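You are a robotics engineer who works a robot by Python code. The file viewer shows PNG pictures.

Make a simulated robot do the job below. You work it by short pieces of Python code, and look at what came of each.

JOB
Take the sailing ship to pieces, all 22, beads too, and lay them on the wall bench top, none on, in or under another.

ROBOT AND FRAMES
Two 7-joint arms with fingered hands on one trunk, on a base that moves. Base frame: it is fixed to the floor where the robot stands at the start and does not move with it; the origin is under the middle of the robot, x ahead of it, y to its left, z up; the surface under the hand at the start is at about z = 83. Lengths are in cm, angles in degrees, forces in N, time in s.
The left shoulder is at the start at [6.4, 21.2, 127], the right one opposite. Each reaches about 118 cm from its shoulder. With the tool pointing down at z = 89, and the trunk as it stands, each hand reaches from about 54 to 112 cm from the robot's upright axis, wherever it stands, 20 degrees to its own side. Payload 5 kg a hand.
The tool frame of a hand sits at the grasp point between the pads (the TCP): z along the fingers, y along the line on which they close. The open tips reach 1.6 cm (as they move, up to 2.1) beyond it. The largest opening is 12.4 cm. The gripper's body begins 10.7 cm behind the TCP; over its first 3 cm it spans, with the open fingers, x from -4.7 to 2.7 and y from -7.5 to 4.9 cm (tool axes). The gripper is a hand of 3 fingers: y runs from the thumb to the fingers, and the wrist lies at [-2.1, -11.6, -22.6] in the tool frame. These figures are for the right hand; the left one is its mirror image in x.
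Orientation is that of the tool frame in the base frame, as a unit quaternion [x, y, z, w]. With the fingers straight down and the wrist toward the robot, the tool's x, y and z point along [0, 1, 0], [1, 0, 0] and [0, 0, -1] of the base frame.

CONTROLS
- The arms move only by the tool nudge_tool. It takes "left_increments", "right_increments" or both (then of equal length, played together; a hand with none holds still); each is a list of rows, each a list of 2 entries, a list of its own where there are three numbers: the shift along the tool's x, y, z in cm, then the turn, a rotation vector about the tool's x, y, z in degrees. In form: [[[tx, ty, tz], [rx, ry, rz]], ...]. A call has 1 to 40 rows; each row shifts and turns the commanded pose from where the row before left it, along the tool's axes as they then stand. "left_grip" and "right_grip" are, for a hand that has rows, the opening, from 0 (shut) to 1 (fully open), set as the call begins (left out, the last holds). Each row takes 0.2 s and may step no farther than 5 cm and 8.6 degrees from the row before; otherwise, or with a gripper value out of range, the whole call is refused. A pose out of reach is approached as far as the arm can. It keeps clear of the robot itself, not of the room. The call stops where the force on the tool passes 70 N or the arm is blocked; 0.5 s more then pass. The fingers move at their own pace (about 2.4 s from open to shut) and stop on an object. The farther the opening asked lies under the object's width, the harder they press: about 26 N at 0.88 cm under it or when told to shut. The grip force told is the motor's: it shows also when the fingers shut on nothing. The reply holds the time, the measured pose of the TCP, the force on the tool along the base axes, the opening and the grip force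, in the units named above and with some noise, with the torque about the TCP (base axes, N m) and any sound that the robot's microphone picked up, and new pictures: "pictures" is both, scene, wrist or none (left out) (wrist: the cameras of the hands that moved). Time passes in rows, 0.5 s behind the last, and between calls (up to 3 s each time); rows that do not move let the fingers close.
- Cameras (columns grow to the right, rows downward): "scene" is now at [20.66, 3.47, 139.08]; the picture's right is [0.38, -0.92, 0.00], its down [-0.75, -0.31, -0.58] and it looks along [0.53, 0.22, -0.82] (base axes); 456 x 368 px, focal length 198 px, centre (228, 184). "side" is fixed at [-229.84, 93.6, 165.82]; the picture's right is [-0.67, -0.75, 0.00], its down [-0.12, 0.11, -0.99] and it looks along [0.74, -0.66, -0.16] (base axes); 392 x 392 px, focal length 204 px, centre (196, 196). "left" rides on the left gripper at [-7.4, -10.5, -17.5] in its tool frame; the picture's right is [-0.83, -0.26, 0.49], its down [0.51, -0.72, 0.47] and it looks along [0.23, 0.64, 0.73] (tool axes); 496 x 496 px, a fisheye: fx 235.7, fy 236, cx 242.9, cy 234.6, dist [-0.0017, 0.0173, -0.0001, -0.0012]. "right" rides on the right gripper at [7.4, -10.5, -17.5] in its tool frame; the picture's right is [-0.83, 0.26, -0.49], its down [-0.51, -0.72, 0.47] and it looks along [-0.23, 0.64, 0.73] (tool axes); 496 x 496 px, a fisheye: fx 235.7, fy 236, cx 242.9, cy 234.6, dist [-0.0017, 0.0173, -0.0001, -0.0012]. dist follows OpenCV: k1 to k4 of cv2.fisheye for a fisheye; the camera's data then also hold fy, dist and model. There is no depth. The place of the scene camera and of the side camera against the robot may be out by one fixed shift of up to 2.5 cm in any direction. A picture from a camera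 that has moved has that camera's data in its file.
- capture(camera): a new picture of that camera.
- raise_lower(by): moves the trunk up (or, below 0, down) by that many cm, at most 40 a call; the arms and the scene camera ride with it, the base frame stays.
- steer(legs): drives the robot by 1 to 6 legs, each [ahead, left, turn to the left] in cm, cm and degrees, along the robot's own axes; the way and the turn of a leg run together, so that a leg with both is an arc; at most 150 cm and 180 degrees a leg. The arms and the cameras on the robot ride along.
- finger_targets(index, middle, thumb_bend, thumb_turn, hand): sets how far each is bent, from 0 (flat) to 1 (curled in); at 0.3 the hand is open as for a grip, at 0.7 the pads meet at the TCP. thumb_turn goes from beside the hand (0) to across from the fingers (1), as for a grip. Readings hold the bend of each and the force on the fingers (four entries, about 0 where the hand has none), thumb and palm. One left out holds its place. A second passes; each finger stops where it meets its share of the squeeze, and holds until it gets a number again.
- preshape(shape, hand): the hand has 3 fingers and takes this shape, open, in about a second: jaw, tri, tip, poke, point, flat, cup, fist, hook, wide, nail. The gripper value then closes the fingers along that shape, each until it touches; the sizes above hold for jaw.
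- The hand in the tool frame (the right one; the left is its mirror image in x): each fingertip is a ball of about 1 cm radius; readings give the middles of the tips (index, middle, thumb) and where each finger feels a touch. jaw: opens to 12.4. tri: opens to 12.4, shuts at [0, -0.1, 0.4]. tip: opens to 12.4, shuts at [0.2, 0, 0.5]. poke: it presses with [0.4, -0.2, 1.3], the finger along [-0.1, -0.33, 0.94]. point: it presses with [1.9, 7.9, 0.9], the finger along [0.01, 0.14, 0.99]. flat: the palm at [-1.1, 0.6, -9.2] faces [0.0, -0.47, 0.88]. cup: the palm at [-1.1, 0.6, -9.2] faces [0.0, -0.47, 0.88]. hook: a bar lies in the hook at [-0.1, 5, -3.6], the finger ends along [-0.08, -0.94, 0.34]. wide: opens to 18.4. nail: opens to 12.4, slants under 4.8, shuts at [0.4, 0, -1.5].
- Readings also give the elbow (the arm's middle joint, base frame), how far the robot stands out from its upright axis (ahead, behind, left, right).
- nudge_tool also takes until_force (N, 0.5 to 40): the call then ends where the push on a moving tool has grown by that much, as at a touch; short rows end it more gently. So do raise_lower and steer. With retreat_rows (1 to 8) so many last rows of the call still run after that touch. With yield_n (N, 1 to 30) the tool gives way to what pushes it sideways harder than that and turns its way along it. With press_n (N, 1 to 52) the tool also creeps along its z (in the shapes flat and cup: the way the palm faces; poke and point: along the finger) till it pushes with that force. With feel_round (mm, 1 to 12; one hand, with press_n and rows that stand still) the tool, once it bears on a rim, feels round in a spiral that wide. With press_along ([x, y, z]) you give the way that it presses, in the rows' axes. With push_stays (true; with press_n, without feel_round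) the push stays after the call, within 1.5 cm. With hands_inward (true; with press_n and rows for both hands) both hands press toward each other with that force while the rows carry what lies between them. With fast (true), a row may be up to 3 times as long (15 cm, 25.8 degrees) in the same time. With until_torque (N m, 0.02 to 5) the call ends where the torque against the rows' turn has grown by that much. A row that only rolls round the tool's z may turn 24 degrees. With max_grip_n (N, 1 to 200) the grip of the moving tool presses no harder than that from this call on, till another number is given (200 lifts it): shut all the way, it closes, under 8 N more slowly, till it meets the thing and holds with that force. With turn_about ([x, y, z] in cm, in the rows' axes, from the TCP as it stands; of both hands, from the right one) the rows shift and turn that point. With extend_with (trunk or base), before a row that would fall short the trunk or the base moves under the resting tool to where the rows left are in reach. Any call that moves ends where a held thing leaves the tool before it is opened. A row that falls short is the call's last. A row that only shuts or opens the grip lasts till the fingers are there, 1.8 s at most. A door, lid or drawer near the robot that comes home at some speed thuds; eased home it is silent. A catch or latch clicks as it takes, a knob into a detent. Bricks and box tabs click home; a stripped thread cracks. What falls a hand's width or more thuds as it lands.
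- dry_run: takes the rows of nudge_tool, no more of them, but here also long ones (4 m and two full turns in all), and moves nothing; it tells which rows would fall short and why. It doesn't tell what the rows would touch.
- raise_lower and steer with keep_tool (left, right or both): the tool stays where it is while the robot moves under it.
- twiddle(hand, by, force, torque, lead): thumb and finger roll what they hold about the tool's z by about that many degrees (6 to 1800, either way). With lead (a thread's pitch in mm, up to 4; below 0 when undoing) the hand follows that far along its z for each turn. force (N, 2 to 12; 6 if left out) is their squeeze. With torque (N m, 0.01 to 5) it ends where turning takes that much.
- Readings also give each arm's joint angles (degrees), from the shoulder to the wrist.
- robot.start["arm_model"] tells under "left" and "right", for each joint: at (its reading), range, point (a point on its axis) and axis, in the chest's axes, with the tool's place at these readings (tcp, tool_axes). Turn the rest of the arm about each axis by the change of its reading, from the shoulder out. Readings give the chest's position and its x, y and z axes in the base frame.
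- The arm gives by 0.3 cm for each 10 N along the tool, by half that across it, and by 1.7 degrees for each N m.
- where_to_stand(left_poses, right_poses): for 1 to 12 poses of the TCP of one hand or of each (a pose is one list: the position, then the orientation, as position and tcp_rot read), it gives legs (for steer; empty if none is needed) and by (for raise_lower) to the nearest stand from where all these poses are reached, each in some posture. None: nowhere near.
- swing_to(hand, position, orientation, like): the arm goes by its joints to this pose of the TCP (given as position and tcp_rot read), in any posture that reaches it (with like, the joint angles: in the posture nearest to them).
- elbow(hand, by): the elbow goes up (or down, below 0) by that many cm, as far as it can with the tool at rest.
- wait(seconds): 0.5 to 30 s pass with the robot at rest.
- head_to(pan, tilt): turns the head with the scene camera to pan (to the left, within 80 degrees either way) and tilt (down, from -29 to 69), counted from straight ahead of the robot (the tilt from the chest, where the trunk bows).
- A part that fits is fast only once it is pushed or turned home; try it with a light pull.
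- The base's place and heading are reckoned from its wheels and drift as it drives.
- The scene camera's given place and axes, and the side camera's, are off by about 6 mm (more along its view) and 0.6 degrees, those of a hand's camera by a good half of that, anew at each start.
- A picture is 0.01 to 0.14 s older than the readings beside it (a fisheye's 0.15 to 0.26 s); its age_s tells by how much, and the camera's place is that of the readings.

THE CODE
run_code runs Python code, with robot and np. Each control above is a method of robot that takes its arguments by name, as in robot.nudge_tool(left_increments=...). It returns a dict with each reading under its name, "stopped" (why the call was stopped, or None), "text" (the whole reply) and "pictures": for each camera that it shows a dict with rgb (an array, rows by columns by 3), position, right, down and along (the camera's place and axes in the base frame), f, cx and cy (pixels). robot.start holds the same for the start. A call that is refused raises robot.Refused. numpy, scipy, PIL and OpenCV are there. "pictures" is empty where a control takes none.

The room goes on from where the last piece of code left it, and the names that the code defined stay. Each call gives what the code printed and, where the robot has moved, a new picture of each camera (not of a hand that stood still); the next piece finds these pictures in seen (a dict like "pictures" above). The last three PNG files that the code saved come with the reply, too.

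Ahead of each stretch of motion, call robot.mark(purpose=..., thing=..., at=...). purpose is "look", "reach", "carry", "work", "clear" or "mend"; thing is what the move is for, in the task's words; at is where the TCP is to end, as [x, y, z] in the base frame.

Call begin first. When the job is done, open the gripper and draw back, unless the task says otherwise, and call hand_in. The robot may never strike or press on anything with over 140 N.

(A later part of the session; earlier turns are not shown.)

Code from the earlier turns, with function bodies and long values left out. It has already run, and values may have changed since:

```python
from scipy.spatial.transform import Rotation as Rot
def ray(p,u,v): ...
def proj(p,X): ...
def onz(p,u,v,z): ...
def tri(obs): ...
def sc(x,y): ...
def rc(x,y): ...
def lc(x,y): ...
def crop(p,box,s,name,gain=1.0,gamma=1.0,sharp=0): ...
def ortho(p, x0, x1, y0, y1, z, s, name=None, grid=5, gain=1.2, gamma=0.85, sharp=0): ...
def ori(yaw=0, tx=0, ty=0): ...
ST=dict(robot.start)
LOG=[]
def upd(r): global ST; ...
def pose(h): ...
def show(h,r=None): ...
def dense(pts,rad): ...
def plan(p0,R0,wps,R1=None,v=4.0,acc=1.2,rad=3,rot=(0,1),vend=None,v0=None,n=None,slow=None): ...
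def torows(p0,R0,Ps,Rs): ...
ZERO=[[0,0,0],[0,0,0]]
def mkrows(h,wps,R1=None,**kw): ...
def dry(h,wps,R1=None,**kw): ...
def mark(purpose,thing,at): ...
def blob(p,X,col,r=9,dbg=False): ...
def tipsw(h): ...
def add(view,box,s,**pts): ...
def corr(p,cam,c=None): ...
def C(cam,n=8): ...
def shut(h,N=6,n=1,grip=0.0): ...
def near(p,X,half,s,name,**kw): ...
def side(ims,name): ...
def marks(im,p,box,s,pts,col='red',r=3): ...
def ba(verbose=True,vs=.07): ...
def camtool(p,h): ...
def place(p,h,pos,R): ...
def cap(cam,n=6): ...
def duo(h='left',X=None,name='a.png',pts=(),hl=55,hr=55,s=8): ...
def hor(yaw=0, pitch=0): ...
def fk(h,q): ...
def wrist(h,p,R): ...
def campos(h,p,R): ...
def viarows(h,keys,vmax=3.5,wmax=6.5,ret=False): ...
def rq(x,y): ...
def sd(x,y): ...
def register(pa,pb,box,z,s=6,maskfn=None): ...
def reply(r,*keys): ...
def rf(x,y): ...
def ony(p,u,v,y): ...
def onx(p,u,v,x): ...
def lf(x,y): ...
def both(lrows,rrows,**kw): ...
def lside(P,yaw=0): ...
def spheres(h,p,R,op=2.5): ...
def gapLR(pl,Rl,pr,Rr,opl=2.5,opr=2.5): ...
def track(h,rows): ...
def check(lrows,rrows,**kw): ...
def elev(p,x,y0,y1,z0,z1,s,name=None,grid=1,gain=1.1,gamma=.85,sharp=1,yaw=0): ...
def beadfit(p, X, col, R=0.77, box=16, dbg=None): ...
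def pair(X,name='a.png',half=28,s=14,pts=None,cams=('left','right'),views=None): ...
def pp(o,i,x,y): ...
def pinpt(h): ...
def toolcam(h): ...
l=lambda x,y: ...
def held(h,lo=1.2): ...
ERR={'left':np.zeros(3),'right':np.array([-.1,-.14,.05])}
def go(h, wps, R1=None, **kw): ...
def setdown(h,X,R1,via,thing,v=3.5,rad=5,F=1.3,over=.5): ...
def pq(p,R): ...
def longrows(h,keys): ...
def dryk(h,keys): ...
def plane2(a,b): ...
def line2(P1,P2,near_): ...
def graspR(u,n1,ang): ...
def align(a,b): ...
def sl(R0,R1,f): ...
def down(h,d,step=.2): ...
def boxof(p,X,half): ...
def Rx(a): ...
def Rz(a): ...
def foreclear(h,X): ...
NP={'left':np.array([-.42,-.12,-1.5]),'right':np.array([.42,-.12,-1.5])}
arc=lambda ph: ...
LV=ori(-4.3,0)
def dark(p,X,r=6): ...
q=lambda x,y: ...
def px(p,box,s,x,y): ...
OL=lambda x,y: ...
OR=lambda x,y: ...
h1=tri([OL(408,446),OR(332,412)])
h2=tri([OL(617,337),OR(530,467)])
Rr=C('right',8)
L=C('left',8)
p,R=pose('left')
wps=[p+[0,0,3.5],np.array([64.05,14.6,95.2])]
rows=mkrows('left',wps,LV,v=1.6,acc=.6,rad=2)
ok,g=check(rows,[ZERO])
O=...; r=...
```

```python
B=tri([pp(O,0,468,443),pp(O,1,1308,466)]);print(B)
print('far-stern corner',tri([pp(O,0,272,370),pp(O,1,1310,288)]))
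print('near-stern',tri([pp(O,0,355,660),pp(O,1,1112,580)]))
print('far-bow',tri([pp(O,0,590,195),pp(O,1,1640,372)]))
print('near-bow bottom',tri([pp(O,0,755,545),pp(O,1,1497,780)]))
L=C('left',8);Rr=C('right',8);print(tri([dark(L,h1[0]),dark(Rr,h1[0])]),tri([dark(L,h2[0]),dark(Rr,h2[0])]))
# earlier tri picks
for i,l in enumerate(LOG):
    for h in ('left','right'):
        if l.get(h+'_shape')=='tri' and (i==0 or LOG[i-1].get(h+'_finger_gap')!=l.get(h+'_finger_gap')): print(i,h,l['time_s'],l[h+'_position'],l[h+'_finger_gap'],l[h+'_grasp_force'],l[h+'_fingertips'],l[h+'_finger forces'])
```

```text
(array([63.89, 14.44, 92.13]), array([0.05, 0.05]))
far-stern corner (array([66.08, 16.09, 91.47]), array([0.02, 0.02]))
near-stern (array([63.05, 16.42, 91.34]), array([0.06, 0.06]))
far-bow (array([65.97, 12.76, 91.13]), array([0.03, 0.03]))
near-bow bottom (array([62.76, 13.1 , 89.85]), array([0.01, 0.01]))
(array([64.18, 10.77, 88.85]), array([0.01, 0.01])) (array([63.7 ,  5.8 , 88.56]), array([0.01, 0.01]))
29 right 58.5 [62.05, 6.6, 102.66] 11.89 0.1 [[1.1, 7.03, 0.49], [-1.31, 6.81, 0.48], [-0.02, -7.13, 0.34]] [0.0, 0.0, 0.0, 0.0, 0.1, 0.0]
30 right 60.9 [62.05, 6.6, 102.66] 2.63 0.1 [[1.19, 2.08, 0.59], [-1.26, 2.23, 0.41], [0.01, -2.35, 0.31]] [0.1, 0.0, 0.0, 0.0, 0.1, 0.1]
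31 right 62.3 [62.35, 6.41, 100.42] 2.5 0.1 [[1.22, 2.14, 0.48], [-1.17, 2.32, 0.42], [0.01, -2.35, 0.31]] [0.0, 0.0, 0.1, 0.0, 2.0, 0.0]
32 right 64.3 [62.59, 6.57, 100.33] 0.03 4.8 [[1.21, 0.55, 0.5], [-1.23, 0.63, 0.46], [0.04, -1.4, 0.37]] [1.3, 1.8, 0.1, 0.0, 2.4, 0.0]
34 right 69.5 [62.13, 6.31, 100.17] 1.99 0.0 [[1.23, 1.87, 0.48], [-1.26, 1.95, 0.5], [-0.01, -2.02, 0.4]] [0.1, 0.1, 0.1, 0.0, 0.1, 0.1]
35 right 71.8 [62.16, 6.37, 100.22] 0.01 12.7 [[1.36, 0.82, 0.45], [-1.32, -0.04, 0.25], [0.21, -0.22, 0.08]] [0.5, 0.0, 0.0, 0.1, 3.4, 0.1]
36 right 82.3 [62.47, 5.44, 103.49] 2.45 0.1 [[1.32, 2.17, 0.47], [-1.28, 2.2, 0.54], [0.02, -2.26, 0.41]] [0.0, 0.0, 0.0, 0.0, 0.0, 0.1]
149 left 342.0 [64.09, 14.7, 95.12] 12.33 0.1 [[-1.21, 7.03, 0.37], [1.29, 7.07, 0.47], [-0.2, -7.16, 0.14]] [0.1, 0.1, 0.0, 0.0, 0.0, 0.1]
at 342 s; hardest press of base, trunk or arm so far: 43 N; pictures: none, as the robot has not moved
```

```python
for i,l in enumerate(LOG):
    for h in ('left','right'):
        if l.get(h+'_shape') in('tip','nail') and l[h+'_grasp_force']>1 and (LOG[i-1].get(h+'_finger_gap')!=l.get(h+'_finger_gap')):
            R=Rot.from_quat(l[h+'_tcp_rot']).as_matrix()
            print(i,h,l[h+'_shape'],l['time_s'],l[h+'_position'],R[:,2].round(2),l[h+'_finger_gap'],l[h+'_grasp_force'],l[h+'_fingertips'],l[h+'_finger forces'])
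print(NP)
```

```text
0, 0.1, 0.1, 0.0]
50 right tip 109.7 [62.92, 1.68, 97.41] [ 0.05  0.   -1.  ] 0.37 5.2 [[0.28, 1.07, 0.57], [-1.19, -0.5, -5.99], [0.12, -1.06, 0.21]] [0.0, 0.1, 0.1, 0.1, 0.1, 0.0]
54 right tip 117.8 [62.68, 6.8, 98.99] [ 0. -0. -1.] 0.86 4.6 [[0.31, 1.44, 0.51], [-1.22, -0.38, -6.48], [-0.02, -1.31, 0.28]] [2.6, 0.1, 0.0, 0.0, 2.6, 0.1]
55 right tip 120.0 [62.61, 6.78, 103.47] [ 0. -0. -1.] 0.57 4.6 [[0.35, 1.26, 0.55], [-1.19, -0.36, -6.78], [-0.02, -1.31, 0.28]] [3.8, 0.1, 0.0, 0.0, 3.8, 0.0]
56 right tip 122.9 [77.05, 12.11, 86.05] [-0.  0. -1.] 0.85 4.5 [[0.35, 1.26, 0.55], [-1.19, -0.36, -6.78], [-0.02, -1.31, 0.28]] [4.2, 0.1, 0.0, 0.0, 4.1, 0.1]
57 right tip 124.7 [77.09, 12.1, 85.48] [-0.  0. -1.] 0.9 4.5 [[0.28, 1.21, 0.52], [-1.19, -0.36, -6.78], [0.01, -1.25, 0.28]] [3.0, 0.0, 0.1, 0.0, 2.9, 0.0]
60 right tip 132.8 [62.87, 6.42, 96.4] [-0. -0. -1.] 0.93 4.9 [[0.22, 1.53, 0.56], [-1.21, -0.46, -6.64], [0.01, -1.43, 0.45]] [4.7, 0.0, 0.1, 0.0, 4.6, 0.0]
63 right tip 139.0 [76.76, 6.12, 86.18] [-0.   -0.01 -1.  ] 0.94 4.7 [[0.22, 1.53, 0.56], [-1.22, -0.24, -6.74], [0.01, -1.43, 0.45]] [4.8, 0.0, 0.0, 0.0, 5.0, 0.0]
66 right tip 146.6 [62.66, 1.52, 96.35] [ 0.01  0.   -1.  ] 0.99 12.1 [[0.3, 1.54, 0.55], [-1.32, -0.47, -5.91], [-0.03, -1.48, 0.33]] [8.1, 0.0, 0.0, 0.1, 8.2, 0.1]
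67 left tip 148.3 [59.59, 1.04, 91.64] [ 0.82  0.02 -0.57] 0.01 14.1 [[-0.33, 0.02, 0.43], [1.35, -0.39, -6.52], [0.14, -0.8, 0.21]] [10.1, 0.0, 0.0, 0.0, 9.6, 0.1]
67 right tip 148.3 [62.66, 1.51, 96.36] [ 0.01  0.   -1.  ] 0.85 12.2 [[0.36, 1.08, 0.39], [-1.3, -0.26, -7.12], [-0.06, -1.14, 0.25]] [7.8, 0.0, 0.0, 0.1, 7.9, 0.1]
68 right tip 150.1 [62.75, 1.42, 96.91] [ 0.01  0.   -1.  ] 0.83 12.0 [[0.36, 1.08, 0.39], [-1.3, -0.26, -7.12], [-0.06, -1.14, 0.25]] [7.4, 0.1, 0.0, 0.1, 7.5, 0.1]
69 right tip 152.1 [62.77, 1.46, 97.28] [ 0. -0. -1.] 0.33 11.8 [[0.46, 0.4, 0.28], [-1.3, -0.28, -7.03], [-0.25, -0.52, 0.11]] [0.0, 0.0, 0.0, 0.1, 0.1, 0.0]
70 right tip 153.2 [62.78, 1.51, 97.28] [ 0.  0. -1.] 0.04 11.5 [[0.47, 0.38, 0.32], [-1.25, -0.33, -6.8], [-0.38, -0.34, 0.12]] [1.2, 0.0, 0.0, 0.0, 1.0, 0.0]
73 left tip 159.2 [60.31, 5.31, 91.63] [ 0.81 -0.09 -0.57] 0.0 7.7 [[-0.4, 0.45, 0.38], [1.19, -0.48, -5.91], [-0.1, -1.14, 0.3]] [0.3, 0.1, 0.0, 0.0, 0.3, 0.0]
77 right tip 171.9 [64.74, 6.82, 97.52] [-0.28 -0.45 -0.85] 0.31 6.0 [[0.28, 1.13, 0.54], [-1.26, -0.48, -6.86], [0.02, -1.17, 0.35]] [5.2, 0.0, 0.0, 0.1, 6.1, 0.0]
79 right tip 175.9 [64.79, 6.81, 97.67] [-0.28 -0.45 -0.85] 0.26 5.3 [[0.39, 1.07, 0.49], [-1.18, -0.23, -7.08], [0.02, -1.09, 0.33]] [5.8, 0.0, 0.0, 0.1, 5.8, 0.0]
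80 right tip 180.4 [89.97, 42.09, 84.85] [ 0.07  0.59 -0.8 ] 0.24 6.3 [[0.39, 1.07, 0.49], [-1.18, -0.23, -7.08], [0.09, -1.08, 0.37]] [5.4, 0.1, 0.0, 0.1, 5.5, 0.0]
83 right tip 189.6 [63.91, 11.69, 91.63] [-0.06 -0.77 -0.64] 2.53 3.6 [[0.17, 1.75, 0.41], [-1.27, -0.52, -6.0], [0.07, -1.89, 0.33]] [0.2, 0.0, 0.0, 0.1, 0.2, 0.0]
84 right tip 190.7 [63.92, 11.67, 91.66] [-0.06 -0.77 -0.64] 1.48 3.9 [[0.38, 1.32, 0.36], [-1.28, -0.35, -6.7], [0.11, -1.42, 0.2]] [0.5, 0.1, 0.0, 0.0, 0.5, 0.0]
85 right tip 191.6 [63.91, 11.69, 91.67] [-0.06 -0.77 -0.64] 1.1 4.5 [[0.26, 1.26, 0.43], [-1.28, -0.35, -6.7], [0.15, -1.26, 0.19]] [1.1, 0.0, 0.0, 0.0, 0.8, 0.1]
86 right tip 195.0 [64.02, 11.73, 96.17] [-0.06 -0.77 -0.64] 0.08 4.4 [[0.39, 0.69, 0.45], [-1.3, -0.44, -6.79], [0.11, -0.7, 0.3]] [0.8, 0.0, 0.0, 0.1, 0.7, 0.0]
88 right tip 199.2 [64.06, 11.66, 91.72] [-0.05 -0.76 -0.64] 2.03 3.0 [[0.21, 1.88, 0.43], [-1.23, -0.41, -5.68], [0.03, -2.1, 0.33]] [0.1, 0.0, 0.0, 0.0, 0.2, 0.0]
89 right tip 200.6 [64.08, 11.64, 91.71] [-0.05 -0.76 -0.64] 0.92 9.2 [[0.27, 1.2, 0.57], [-1.21, -0.5, -6.15], [0.01, -1.45, 0.31]] [5.9, 0.1, 0.1, 0.0, 5.5, 0.0]
90 right tip 203.5 [63.95, 11.51, 95.68] [-0.05 -0.76 -0.64] 0.26 3.9 [[0.39, 0.62, 0.46], [-1.31, -0.44, -6.69], [0.14, -0.9, 0.21]] [0.6, 0.0, 0.0, 0.1, 0.5, 0.0]
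93 right tip 209.8 [64.07, 10.87, 94.75] [-0. -0. -1.] 0.57 8.5 [[0.31, 1.1, 0.53], [-1.39, -0.27, -6.01], [-0.02, -1.52, 0.34]] [7.0, 0.0, 0.0, 0.0, 6.7, 0.0]
94 right tip 211.6 [64.03, 10.92, 95.63] [-0. -0. -1.] 0.41 7.4 [[0.3, 0.82, 0.47], [-1.26, -0.3, -7.05], [0.03, -1.38, 0.28]] [6.3, 0.0, 0.0, 0.0, 5.9, 0.0]
95 right tip 213.8 [63.99, 10.85, 98.78] [-0. -0. -1.] 0.34 6.5 [[0.46, 0.91, 0.48], [-1.26, -0.3, -7.05], [0.03, -1.38, 0.28]] [4.5, 0.0, 0.1, 0.0, 4.6, 0.0]
96 right tip 219.2 [80.13, 36.13, 85.68] [ 0.    0.75 -0.67] 0.17 3.0 [[0.29, 0.95, 0.57], [-1.22, -0.38, -6.65], [-0.05, -1.39, 0.37]] [2.6, 0.0, 0.0, 0.0, 2.8, 0.0]
97 right tip 221.0 [80.16, 36.21, 85.32] [ 0.01  0.75 -0.66] 0.14 3.0 [[0.29, 0.95, 0.57], [-1.26, -0.43, -6.51], [-0.05, -1.39, 0.37]] [2.6, 0.0, 0.1, 0.1, 2.7, 0.0]
101 left tip 231.8 [80.09, 42.65, 85.26] [ 0.02 -0.46 -0.89] 0.74 4.2 [[-0.38, 0.93, 0.28], [1.26, -0.62, -5.86], [0.01, -1.02, 0.37]] [5.3, 0.0, 0.1, 0.1, 1.8, 0.0]
107 left nail 243.2 [80.21, 42.04, 82.55] [ 0.01 -0.45 -0.89] 0.72 14.4 [[-0.72, 1.1, -1.55], [1.29, -0.4, -7.13], [-0.22, -1.59, -1.64]] [11.7, 0.0, 0.0, 0.0, 10.8, 0.0]
109 left nail 246.7 [80.16, 43.14, 82.61] [ 0.01 -0.45 -0.89] 0.62 14.1 [[-0.72, 1.1, -1.55], [1.31, -0.35, -7.16], [-0.4, -1.56, -1.76]] [12.8, 0.0, 0.1, 0.1, 10.3, 0.1]
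109 right tip 246.7 [80.13, 39.17, 84.66] [-0.04  0.52 -0.85] 2.23 5.6 [[0.31, 1.44, 0.3], [-1.31, -0.45, -7.02], [0.24, -1.67, 0.18]] [10.6, 0.0, 0.0, 0.0, 6.2, 0.1]
111 left nail 252.0 [80.31, 53.11, 82.59] [ 0.01 -0.45 -0.89] 0.63 14.1 [[-0.6, 1.12, -1.5], [1.31, -0.35, -7.16], [-0.32, -1.7, -1.7]] [13.3, 0.0, 0.0, 0.1, 13.0, 0.0]
113 right tip 257.8 [80.06, 41.35, 84.84] [-0.05  0.52 -0.85] 1.59 1.1 [[0.25, 1.61, 0.49], [-1.27, -0.37, -6.61], [0.17, -1.67, 0.34]] [3.3, 0.1, 0.1, 0.0, 0.8, 0.0]
118 right tip 268.2 [62.99, 1.04, 96.29] [ 0.  0. -1.] 0.94 7.5 [[0.27, 1.01, 0.49], [-1.17, -0.46, -5.77], [0.0, -1.63, 0.24]] [2.5, 0.1, 0.1, 0.1, 2.4, 0.1]
119 right tip 271.0 [63.23, 1.02, 100.24] [ 0.  0. -1.] 0.67 7.0 [[0.33, 0.79, 0.58], [-1.21, -0.27, -7.12], [-0.04, -1.33, 0.29]] [4.3, 0.1, 0.0, 0.0, 4.1, 0.0]
120 right tip 278.3 [69.46, 41.69, 84.76] [-0.    0.72 -0.69] 0.14 6.6 [[0.34, 0.85, 0.51], [-1.21, -0.27, -7.12], [-0.01, -1.37, 0.44]] [6.9, 0.1, 0.1, 0.0, 6.9, 0.0]
123 left nail 284.2 [69.03, 49.69, 82.6] [ 0.01 -0.45 -0.89] 0.63 14.0 [[-0.69, 1.15, -1.34], [1.3, -0.3, -7.11], [-0.34, -1.55, -1.62]] [12.6, 0.1, 0.1, 0.0, 14.3, 0.0]
124 left nail 286.6 [69.14, 50.94, 82.39] [ 0.01 -0.45 -0.89] 0.55 14.5 [[-0.62, 1.14, -1.4], [1.3, -0.3, -7.11], [-0.34, -1.55, -1.62]] [12.2, 0.0, 0.0, 0.0, 14.7, 0.0]
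125 left nail 291.6 [68.55, 61.7, 82.43] [ 0.01 -0.45 -0.89] 0.6 6.0 [[-0.62, 1.14, -1.4], [1.23, -0.26, -7.13], [-0.32, -1.65, -1.65]] [6.3, 0.0, 0.0, 0.1, 7.1, 0.1]
125 right tip 291.6 [69.47, 41.87, 84.5] [-0.    0.72 -0.69] 0.03 6.6 [[0.4, 0.67, 0.55], [-1.21, -0.27, -7.12], [0.01, -1.47, 0.41]] [11.0, 0.0, 0.1, 0.0, 14.0, 0.0]
126 right tip 292.8 [69.49, 43.25, 84.79] [-0.    0.72 -0.69] 0.01 6.4 [[0.28, 0.92, 0.6], [-1.21, -0.27, -7.12], [-0.07, -1.46, 0.4]] [6.5, 0.0, 0.0, 0.0, 13.3, 0.0]
127 left nail 298.2 [68.56, 61.68, 82.44] [ 0.01 -0.45 -0.89] 0.63 13.6 [[-0.6, 1.1, -1.49], [1.23, -0.26, -7.13], [-0.32, -1.56, -1.67]] [12.5, 0.1, 0.0, 0.1, 14.9, 0.0]
127 right tip 298.2 [67.81, 52.86, 84.83] [ 0.    0.51 -0.86] 2.61 2.6 [[0.23, 2.21, 0.48], [-1.25, -0.42, -5.71], [0.01, -2.2, 0.39]] [1.5, 0.0, 0.1, 0.0, 3.0, 0.1]
128 right tip 300.6 [67.75, 52.94, 84.7] [ 0.    0.51 -0.86] 2.32 1.1 [[0.34, 1.9, 0.52], [-1.34, -0.35, -5.86], [0.18, -2.0, 0.34]] [3.1, 0.0, 0.0, 0.0, 1.6, 0.1]
132 right tip 307.5 [80.03, 36.85, 84.83] [-0.03  0.43 -0.9 ] 2.01 2.9 [[0.14, 2.02, 0.47], [-1.23, -0.38, -6.31], [-0.01, -2.01, 0.31]] [2.5, 0.0, 0.0, 0.0, 2.9, 0.1]
133 right tip 308.6 [80.12, 37.65, 84.98] [-0.03  0.43 -0.9 ] 2.02 3.1 [[0.14, 2.02, 0.47], [-1.16, -0.45, -6.41], [-0.01, -2.01, 0.31]] [2.2, 0.0, 0.0, 0.0, 2.1, 0.0]
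{'left': array([-0.42, -0.12, -1.5 ]), 'right': array([ 0.42, -0.12, -1.5 ])}
at 342 s; hardest press of base, trunk or arm so far: 43 N; pictures: none, as the robot has not moved
```

```python
RT=Rz(-4.3)@Rx(4)@ori(0) if False else None
print(type(Rx(4)), np.round(Rx(4)@np.array([0,0,1.]),3))
RT=Rz(-4.3)@Rx(4)@ori(0,0,0)
print(RT.round(3))
BE=np.array([63.89,14.44,92.13])
X=BE-RT[:,2]*0.92
print(X)
p,R=pose('left')
rows=torows(p,R,[p+(X-p)*f for f in np.array([.03,.08,.15,.25,.37,.5,.63,.75,.86,.95,1])],[sl(R,RT,f) for f in np.linspace(0,1,12)[1:]])
ok,g=check(rows,[ZERO],opl=.2)
```

```text
<class 'numpy.ndarray'> [ 0.   -0.07  1.  ]
[[ 0.07  1.    0.01]
 [ 0.99 -0.07  0.07]
 [ 0.07  0.   -1.  ]]
[63.89 14.38 93.05]
gaps [3. 3. 2. 2. 2. 2. 1. 1. 1. 1. 0.]
every row is in reach
at 342 s; hardest press of base, trunk or arm so far: 43 N; pictures: scene, side
```

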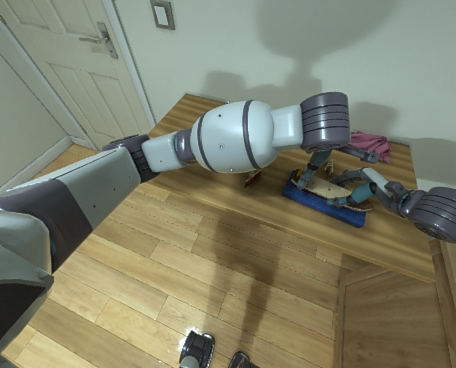

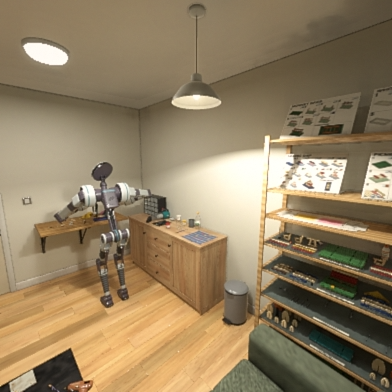

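```python
mark('reach','stern green bead',X)
r=upd(robot.nudge_tool(left_increments=rows+[ZERO]*2,left_grip=0.22,until_force=2.5)); show('left',r); show('right',r); print(tipsw('left').round(2))
O=pair(BE,'a.png',half=36,s=12,pts=[BE]+list(tipsw('left')))
```

```text
left t 344.8 pos [63.86 14.32 93.1 ] rot [ 3.81 -0.08 -3.97] F [0.3, 0.0, -0.1] T [0.01, -0.03, 0.04] gap 2.71 grip 0.0 ff [0.0, 0.0, 0.0, 0.0, 0.0, 0.1] stop None []
right t 344.8 pos [63.54  4.28 88.08] rot [34.55  0.66 -3.62] F [0.6, 0.4, -0.2] T [0.02, -0.03, -0.03] gap 4.89 grip 12.3 ff [7.0, 4.8, 0.1, 0.1, 10.1, 0.1] stop None []
[[66.09 13.02 92.49]
 [66.2  15.46 92.71]
 [61.32 14.52 92.69]]
left mark at 445 444
left mark at 471 123
left mark at 226 265
left mark at 505 707
right mark at 1311 447
right mark at 1566 223
right mark at 1319 168
right mark at 1112 672
at 345 s; hardest press of base, trunk or arm so far: 43 N; pictures: scene, left, side, a.png
```

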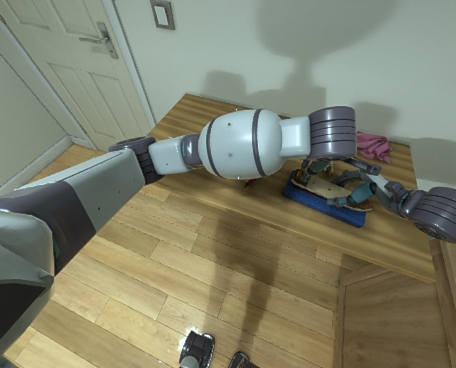

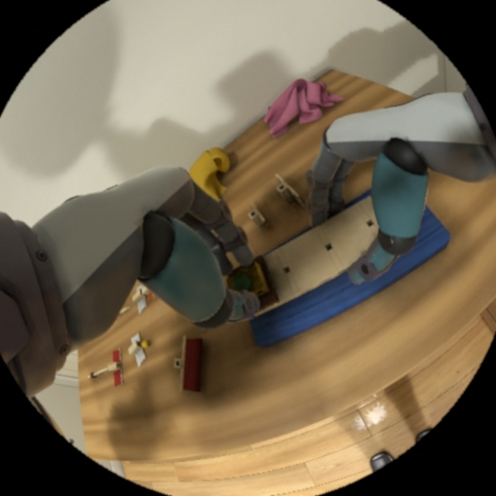

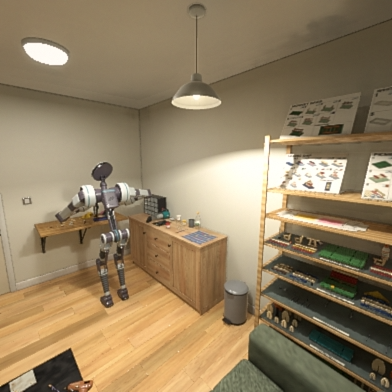

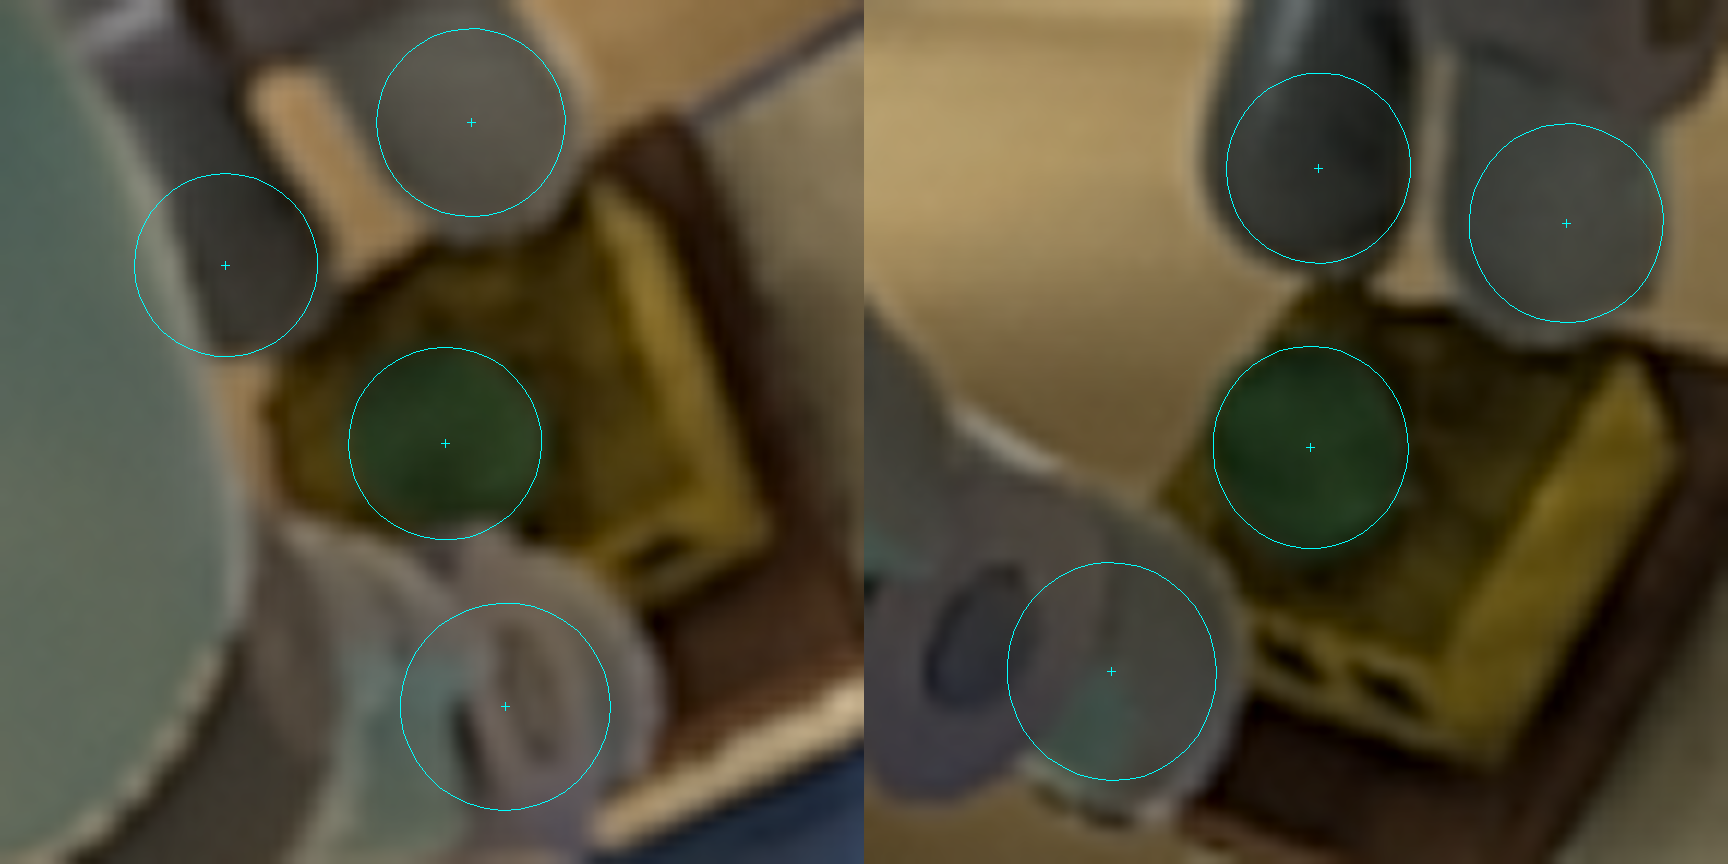

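```python
p,R=pose('left')
rows=[[(R.T@np.array([0.04,0.05,-.08])).tolist(),[0,0,0]]]*2
r=upd(robot.nudge_tool(left_increments=rows,until_force=2)); show('left',r); print(tipsw('left').round(2))
mark('work','stern green bead',pose('left')[0])
r=shut('left',4,n=1); show('right',r); print(ST['left_fingertips'],ST['left_touch'])
O=pair(BE,'a.png',half=36,s=12,pts=[BE]+list(tipsw('left')))
```

```text
left t 345.8 pos [63.81 14.31 92.98] rot [ 3.81 -0.08 -3.97] F [-0.2, 0.0, -0.5] T [-0.02, 0.03, -0.01] gap 2.71 grip 0.0 ff [0.0, 0.1, 0.0, 0.0, 0.0, 0.1] stop None []
[[66.04 13.01 92.37]
 [66.15 15.45 92.59]
 [61.27 14.51 92.57]]
left t 347.2 pos [63.8  14.32 92.99] rot [ 3.81 -0.08 -3.97] F [-0.7, 0.0, 1.2] T [0.06, -0.05, -0.01] gap 0.21 grip 2.9 ff [0.8, 3.0, 0.1, 0.0, 3.2, 0.1] stop None []
  tips [[64.71, 13.11, 92.41], [65.07, 15.47, 92.55], [62.66, 14.42, 92.61]]
right t 347.2 pos [63.53  4.28 88.07] rot [34.57  0.66 -3.7 ] F [1.5, 0.1, -0.4] T [-0.02, -0.04, 0.02] gap 4.89 grip 12.2 ff [7.0, 4.8, 0.0, 0.1, 10.0, 0.0] stop None []
[[-1.18, 0.99, 0.5], [1.2, 1.19, 0.52], [0.0, -1.14, 0.38]] [[-0.42, 0.64, 0.66], [0.64, 0.7, 0.68], [0.08, -0.4, 0.68]]
left mark at 447 446
left mark at 526 264
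left mark at 277 381
left mark at 465 555
right mark at 1310 447
right mark at 1481 362
right mark at 1258 284
right mark at 1211 533
at 347 s; hardest press of base, trunk or arm so far: 43 N; pictures: scene, left, side, a.png
```

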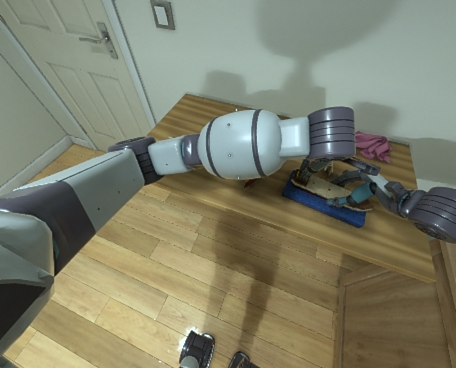

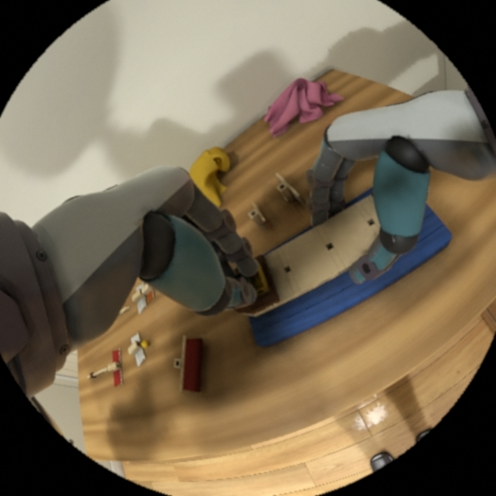

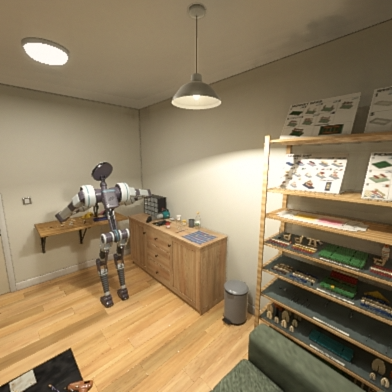

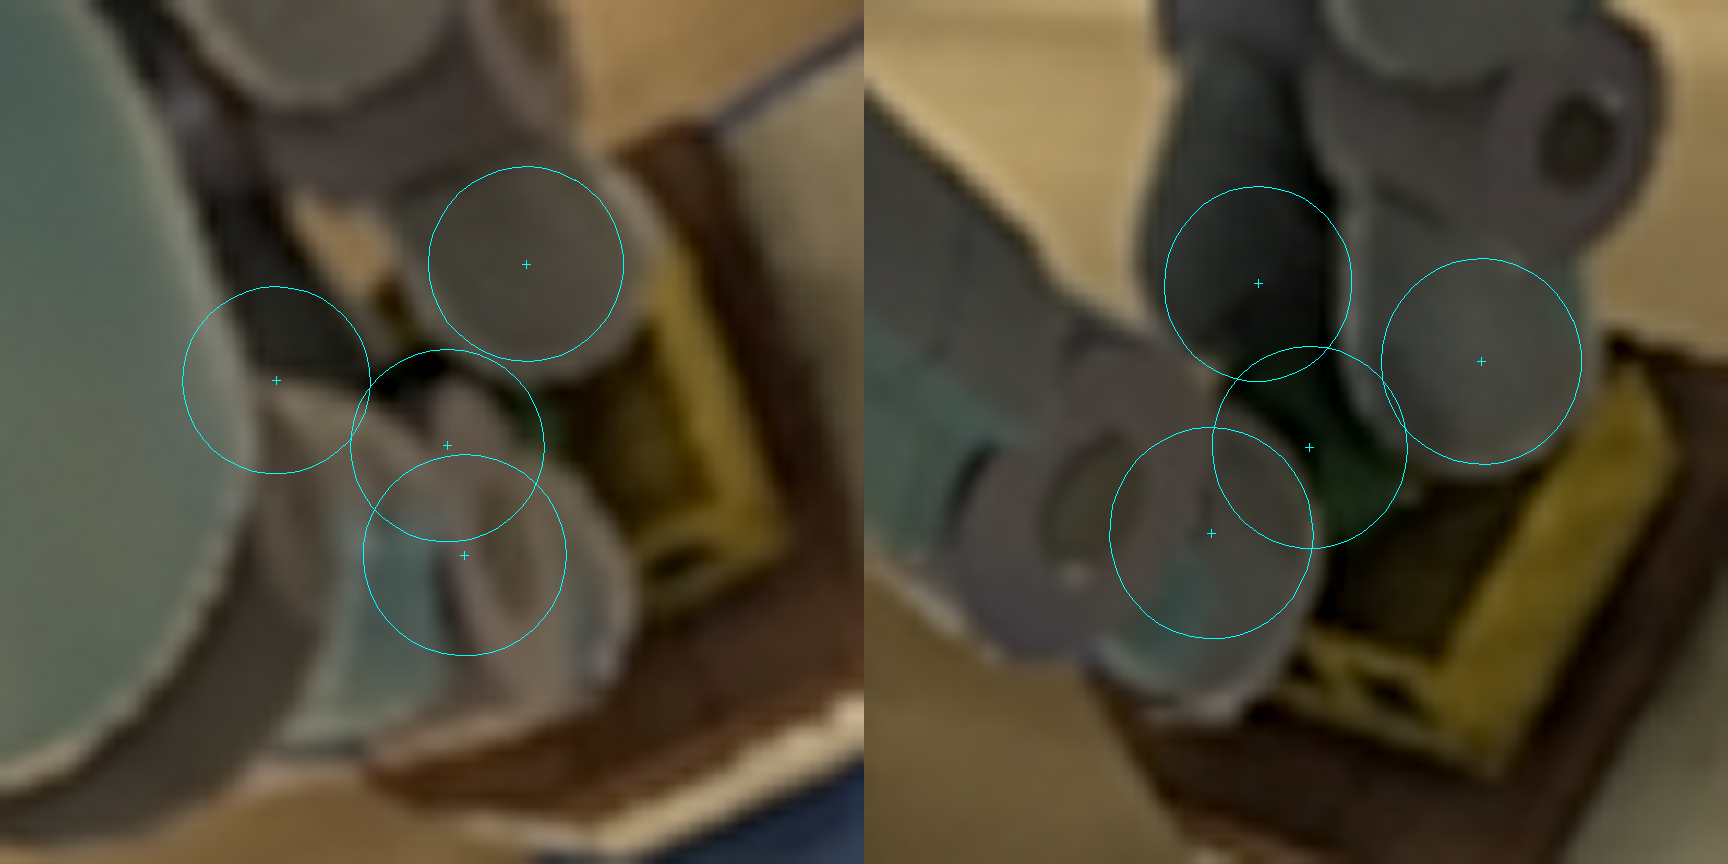

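```python
mark('carry','stern green bead',pose('left')[0]+[0,0,.5])
r=upd(robot.nudge_tool(left_increments=down('left',-.5,.17)+[ZERO]*2)); show('left',r); print(ST['left_fingertips'],ST['left_touch'])
O=pair(BE+[0,0,.5],'a.png',half=36,s=12)
```

```text
left t 348.3 pos [63.88 14.35 93.48] rot [ 3.81 -0.08 -3.97] F [-0.2, 0.5, -1.1] T [0.02, 0.02, -0.02] gap 0.11 grip 3.6 ff [0.9, 3.3, 0.0, 0.0, 3.2, 0.1] stop None []
[[-1.18, 0.99, 0.5], [1.2, 1.19, 0.52], [0.0, -1.14, 0.38]] [[-0.5, 0.54, 0.65], [0.55, 0.71, 0.76], [0.1, -0.41, 0.72]]
left mark at 441 439
right mark at 1307 442
at 348 s; hardest press of base, trunk or arm so far: 43 N; pictures: scene, left, side, a.png
```

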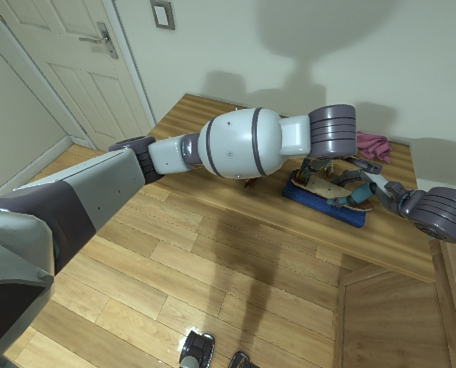

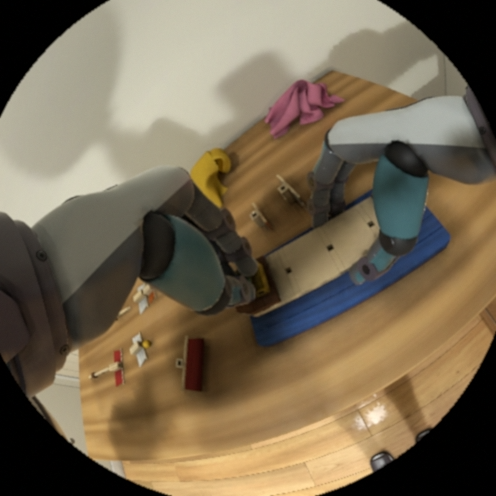

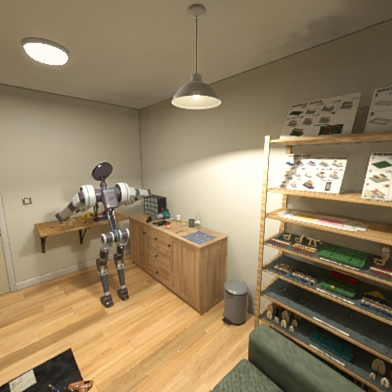

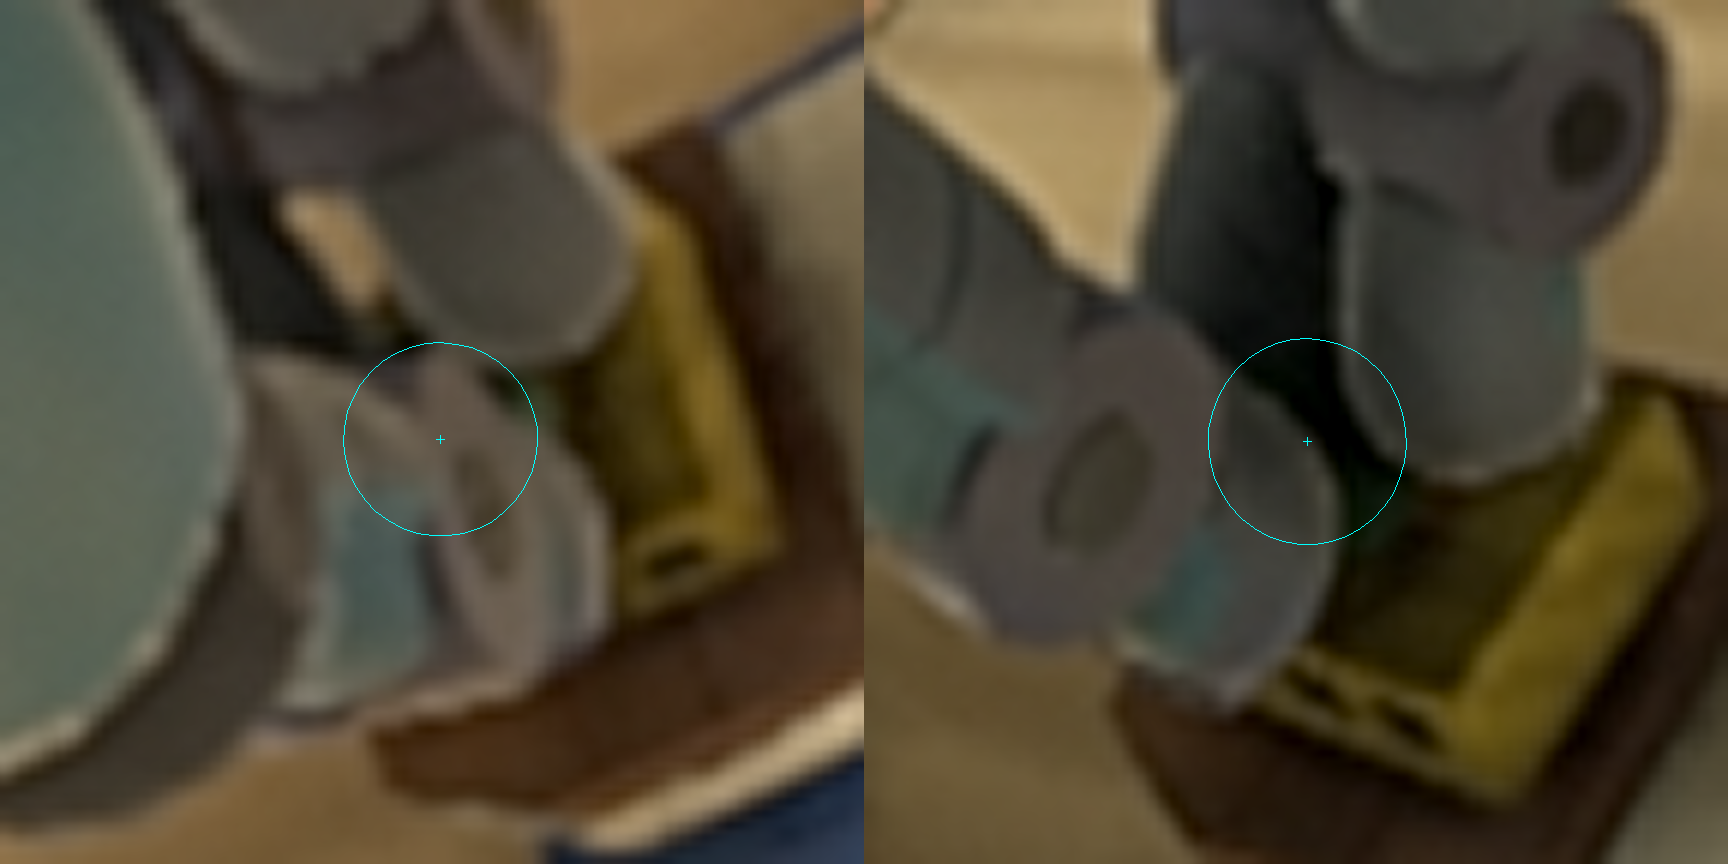

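```python
p,R=pose('left')
X=np.array([73.8,24.0,84.7]); R1=Rz(-4.3)@Rx(-1)@ori(0,0,0)
mark('carry','stern green bead',X)
r=go('left',[p+[0.3,0.3,.8],[70.5,20.5,93.2],[73.8,24,88],X+[0,0,.5]],R1,v=2.4,acc=.7,rad=3)
print(ST['left_fingertips'],ST['left_touch'])
if ST['left_finger forces'][4]>1.5:
    r=upd(robot.nudge_tool(left_increments=down('left',.9,.12),until_force=1.0)); show('left',r); print(tipsw('left').round(2),ST['left_touch'])
```

```text
left t 350.9 pos [73.82 24.07 85.11] rot [-0.97  0.49 -4.62] F [-0.1, 0.0, -0.6] T [-0.01, -0.04, -0.01] gap 0.24 grip 4.0 ff [1.1, 3.5, 0.1, 0.1, 3.5, 0.0] stop None []
[[-1.18, 0.99, 0.5], [1.2, 1.19, 0.52], [0.01, -1.17, 0.36]] [[-0.55, 0.62, 0.74], [0.67, 0.72, 0.63], [0.08, -0.31, 0.65]]
left t 352.2 pos [73.84 24.06 85.01] rot [-0.97  0.49 -4.62] F [1.0, 0.4, 0.9] T [-0.01, -0.02, 0.0] gap 0.26 grip 4.3 ff [1.3, 4.1, 0.0, 0.0, 3.5, 0.0] stop stopped in row 4 (left hand): the force on the tool changed by as much as was asked; the commanded pose now lies on the row's line, as far along as the tool got []
[[74.73 22.8  84.52]
 [75.12 25.15 84.46]
 [72.67 24.16 84.66]] [[-0.54, 0.62, 0.69], [0.57, 0.82, 0.86], [0.2, -0.35, 0.72]]
at 352 s; hardest press of base, trunk or arm so far: 43 N; pictures: scene, left, side
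```

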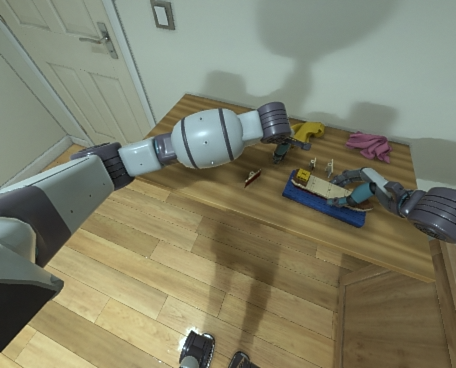

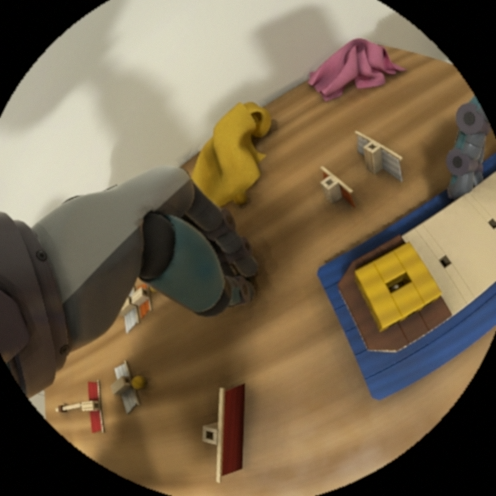

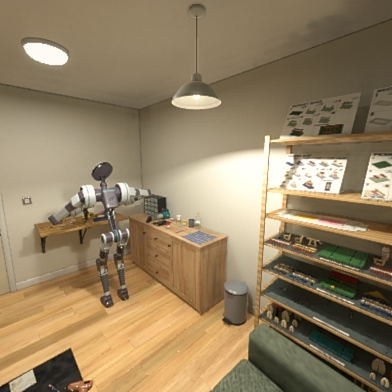

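```python
O=pair([73.9,24.06,83.75],'a.png',half=30,s=14,cams=('left','right','scene'))
L=C('left',10); near(L,np.array([64.3,14.5,90]),75,6,'b.png')
```

```text
left mark at 429 439
right mark at 1276 430
scene mark at 2119 437
b.png box (326, 217) s 6
at 352 s; hardest press of base, trunk or arm so far: 43 N; pictures: b.png
```

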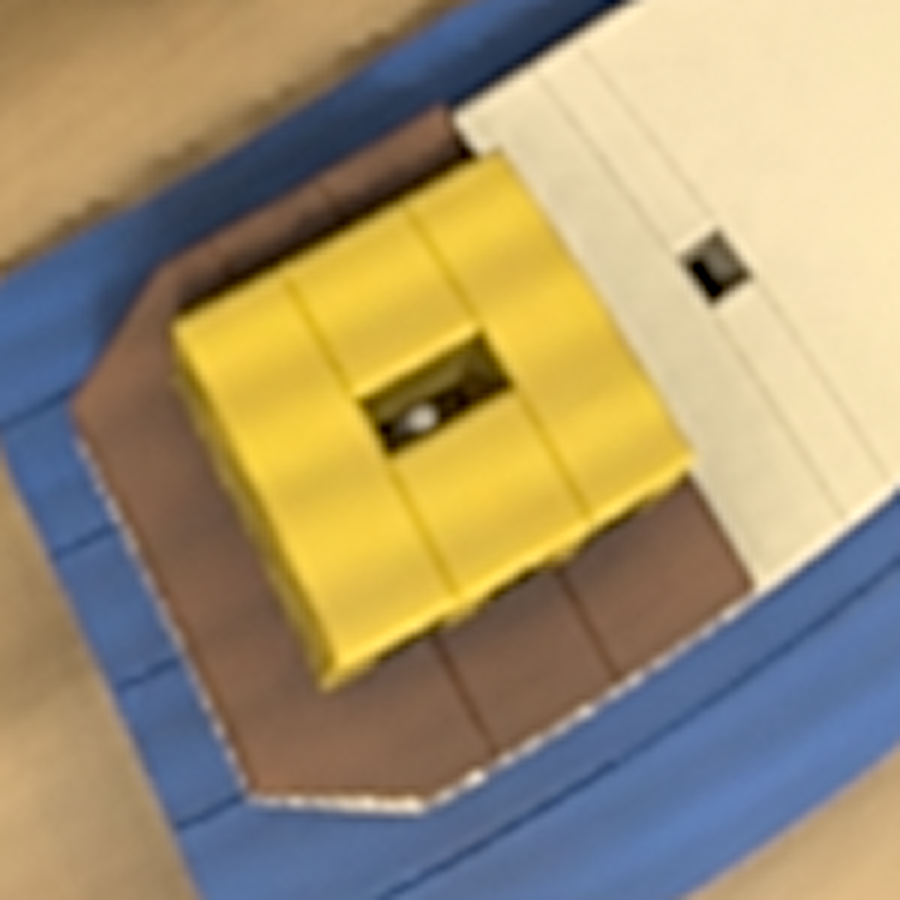

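```python
O=pair([73.9,24.06,83.75],'a.png',half=24,s=16,cams=('right','scene'))
```

```text
right mark at 402 395
scene mark at 1174 403
at 352 s; hardest press of base, trunk or arm so far: 43 N; pictures: a.png
```

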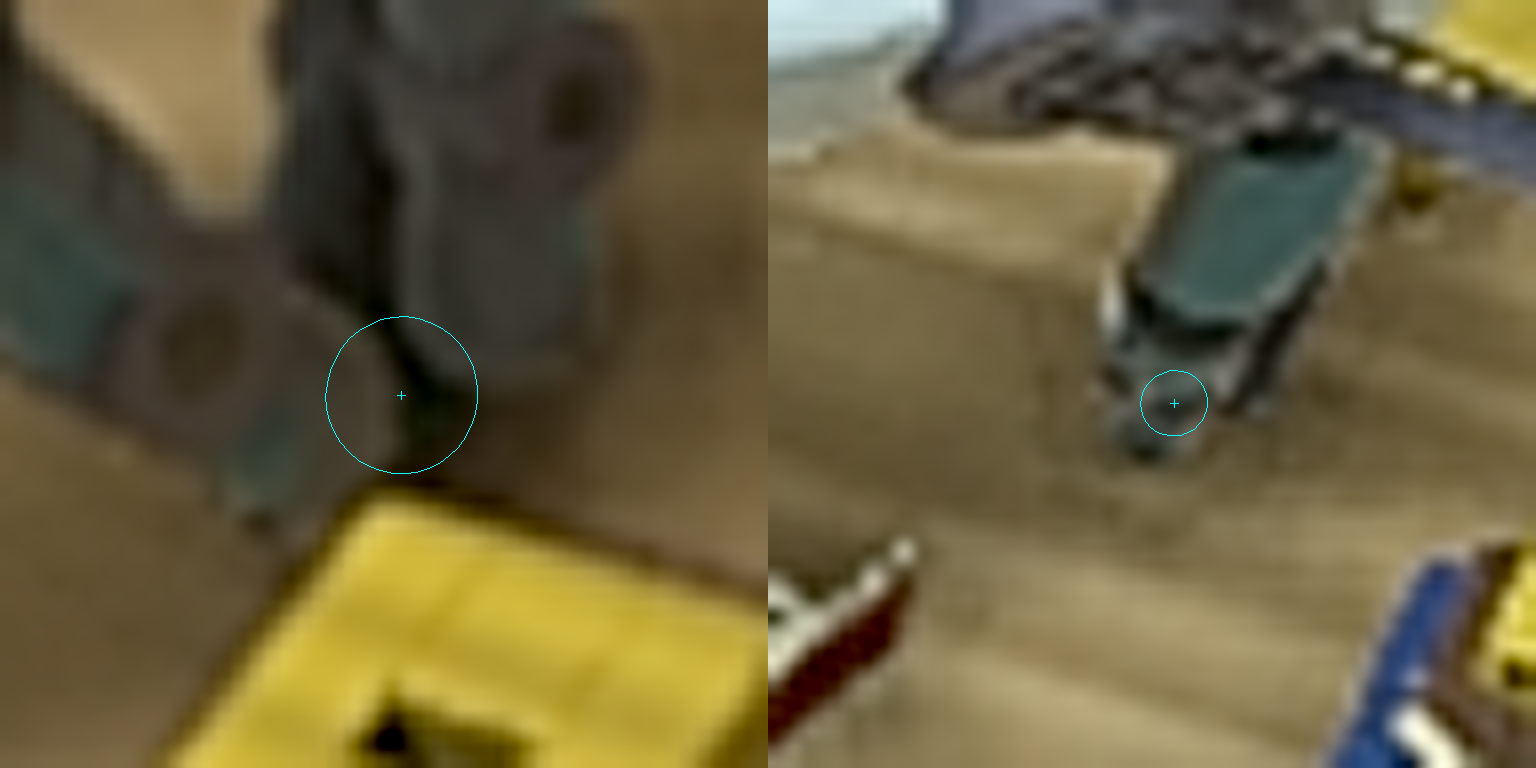

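```python
r=upd(robot.nudge_tool(left_increments=down('left',.3,.075)+[ZERO]*2,until_force=1.5)); show('left',r); print(tipsw('left').round(2),ST['left_touch'],ST.get('left_mean force'))
```

```text
left t 353.3 pos [73.84 24.07 85.  ] rot [-0.97  0.49 -4.62] F [0.2, 0.8, 1.1] T [-0.04, 0.02, 0.01] gap 0.26 grip 4.0 ff [1.4, 3.7, 0.0, 0.1, 3.6, 0.0] stop stopped in row 3 (left hand): the force on the tool changed by as much as was asked; the commanded pose now lies on the row's line, as far along as the tool got []
[[74.73 22.81 84.51]
 [75.12 25.16 84.45]
 [72.67 24.17 84.65]] [[-0.54, 0.62, 0.75], [0.65, 0.76, 0.83], [0.0, -0.21, 0.69]] [0.23, 0.05, 0.4]
at 353 s; hardest press of base, trunk or arm so far: 43 N; pictures: scene, side
```

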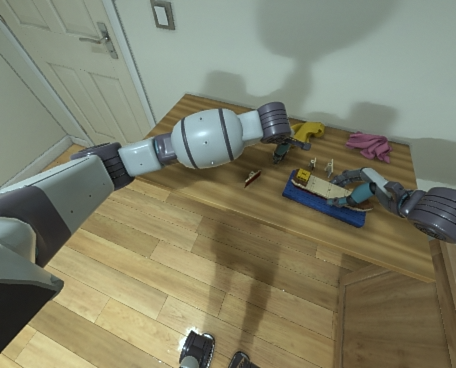

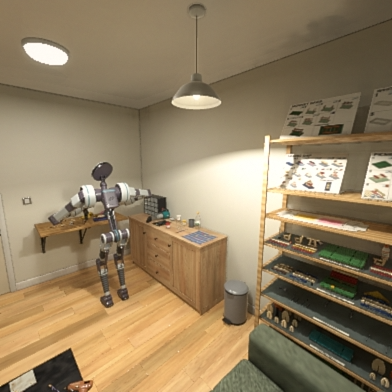

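```python
O=pair([64.3,14.5,90.3],'a.png',half=72,s=6,pts=[[0,0,0]])
```

```text
left mark at 843 1424
right mark at 1862 2062
at 353 s; hardest press of base, trunk or arm so far: 43 N; pictures: a.png
```

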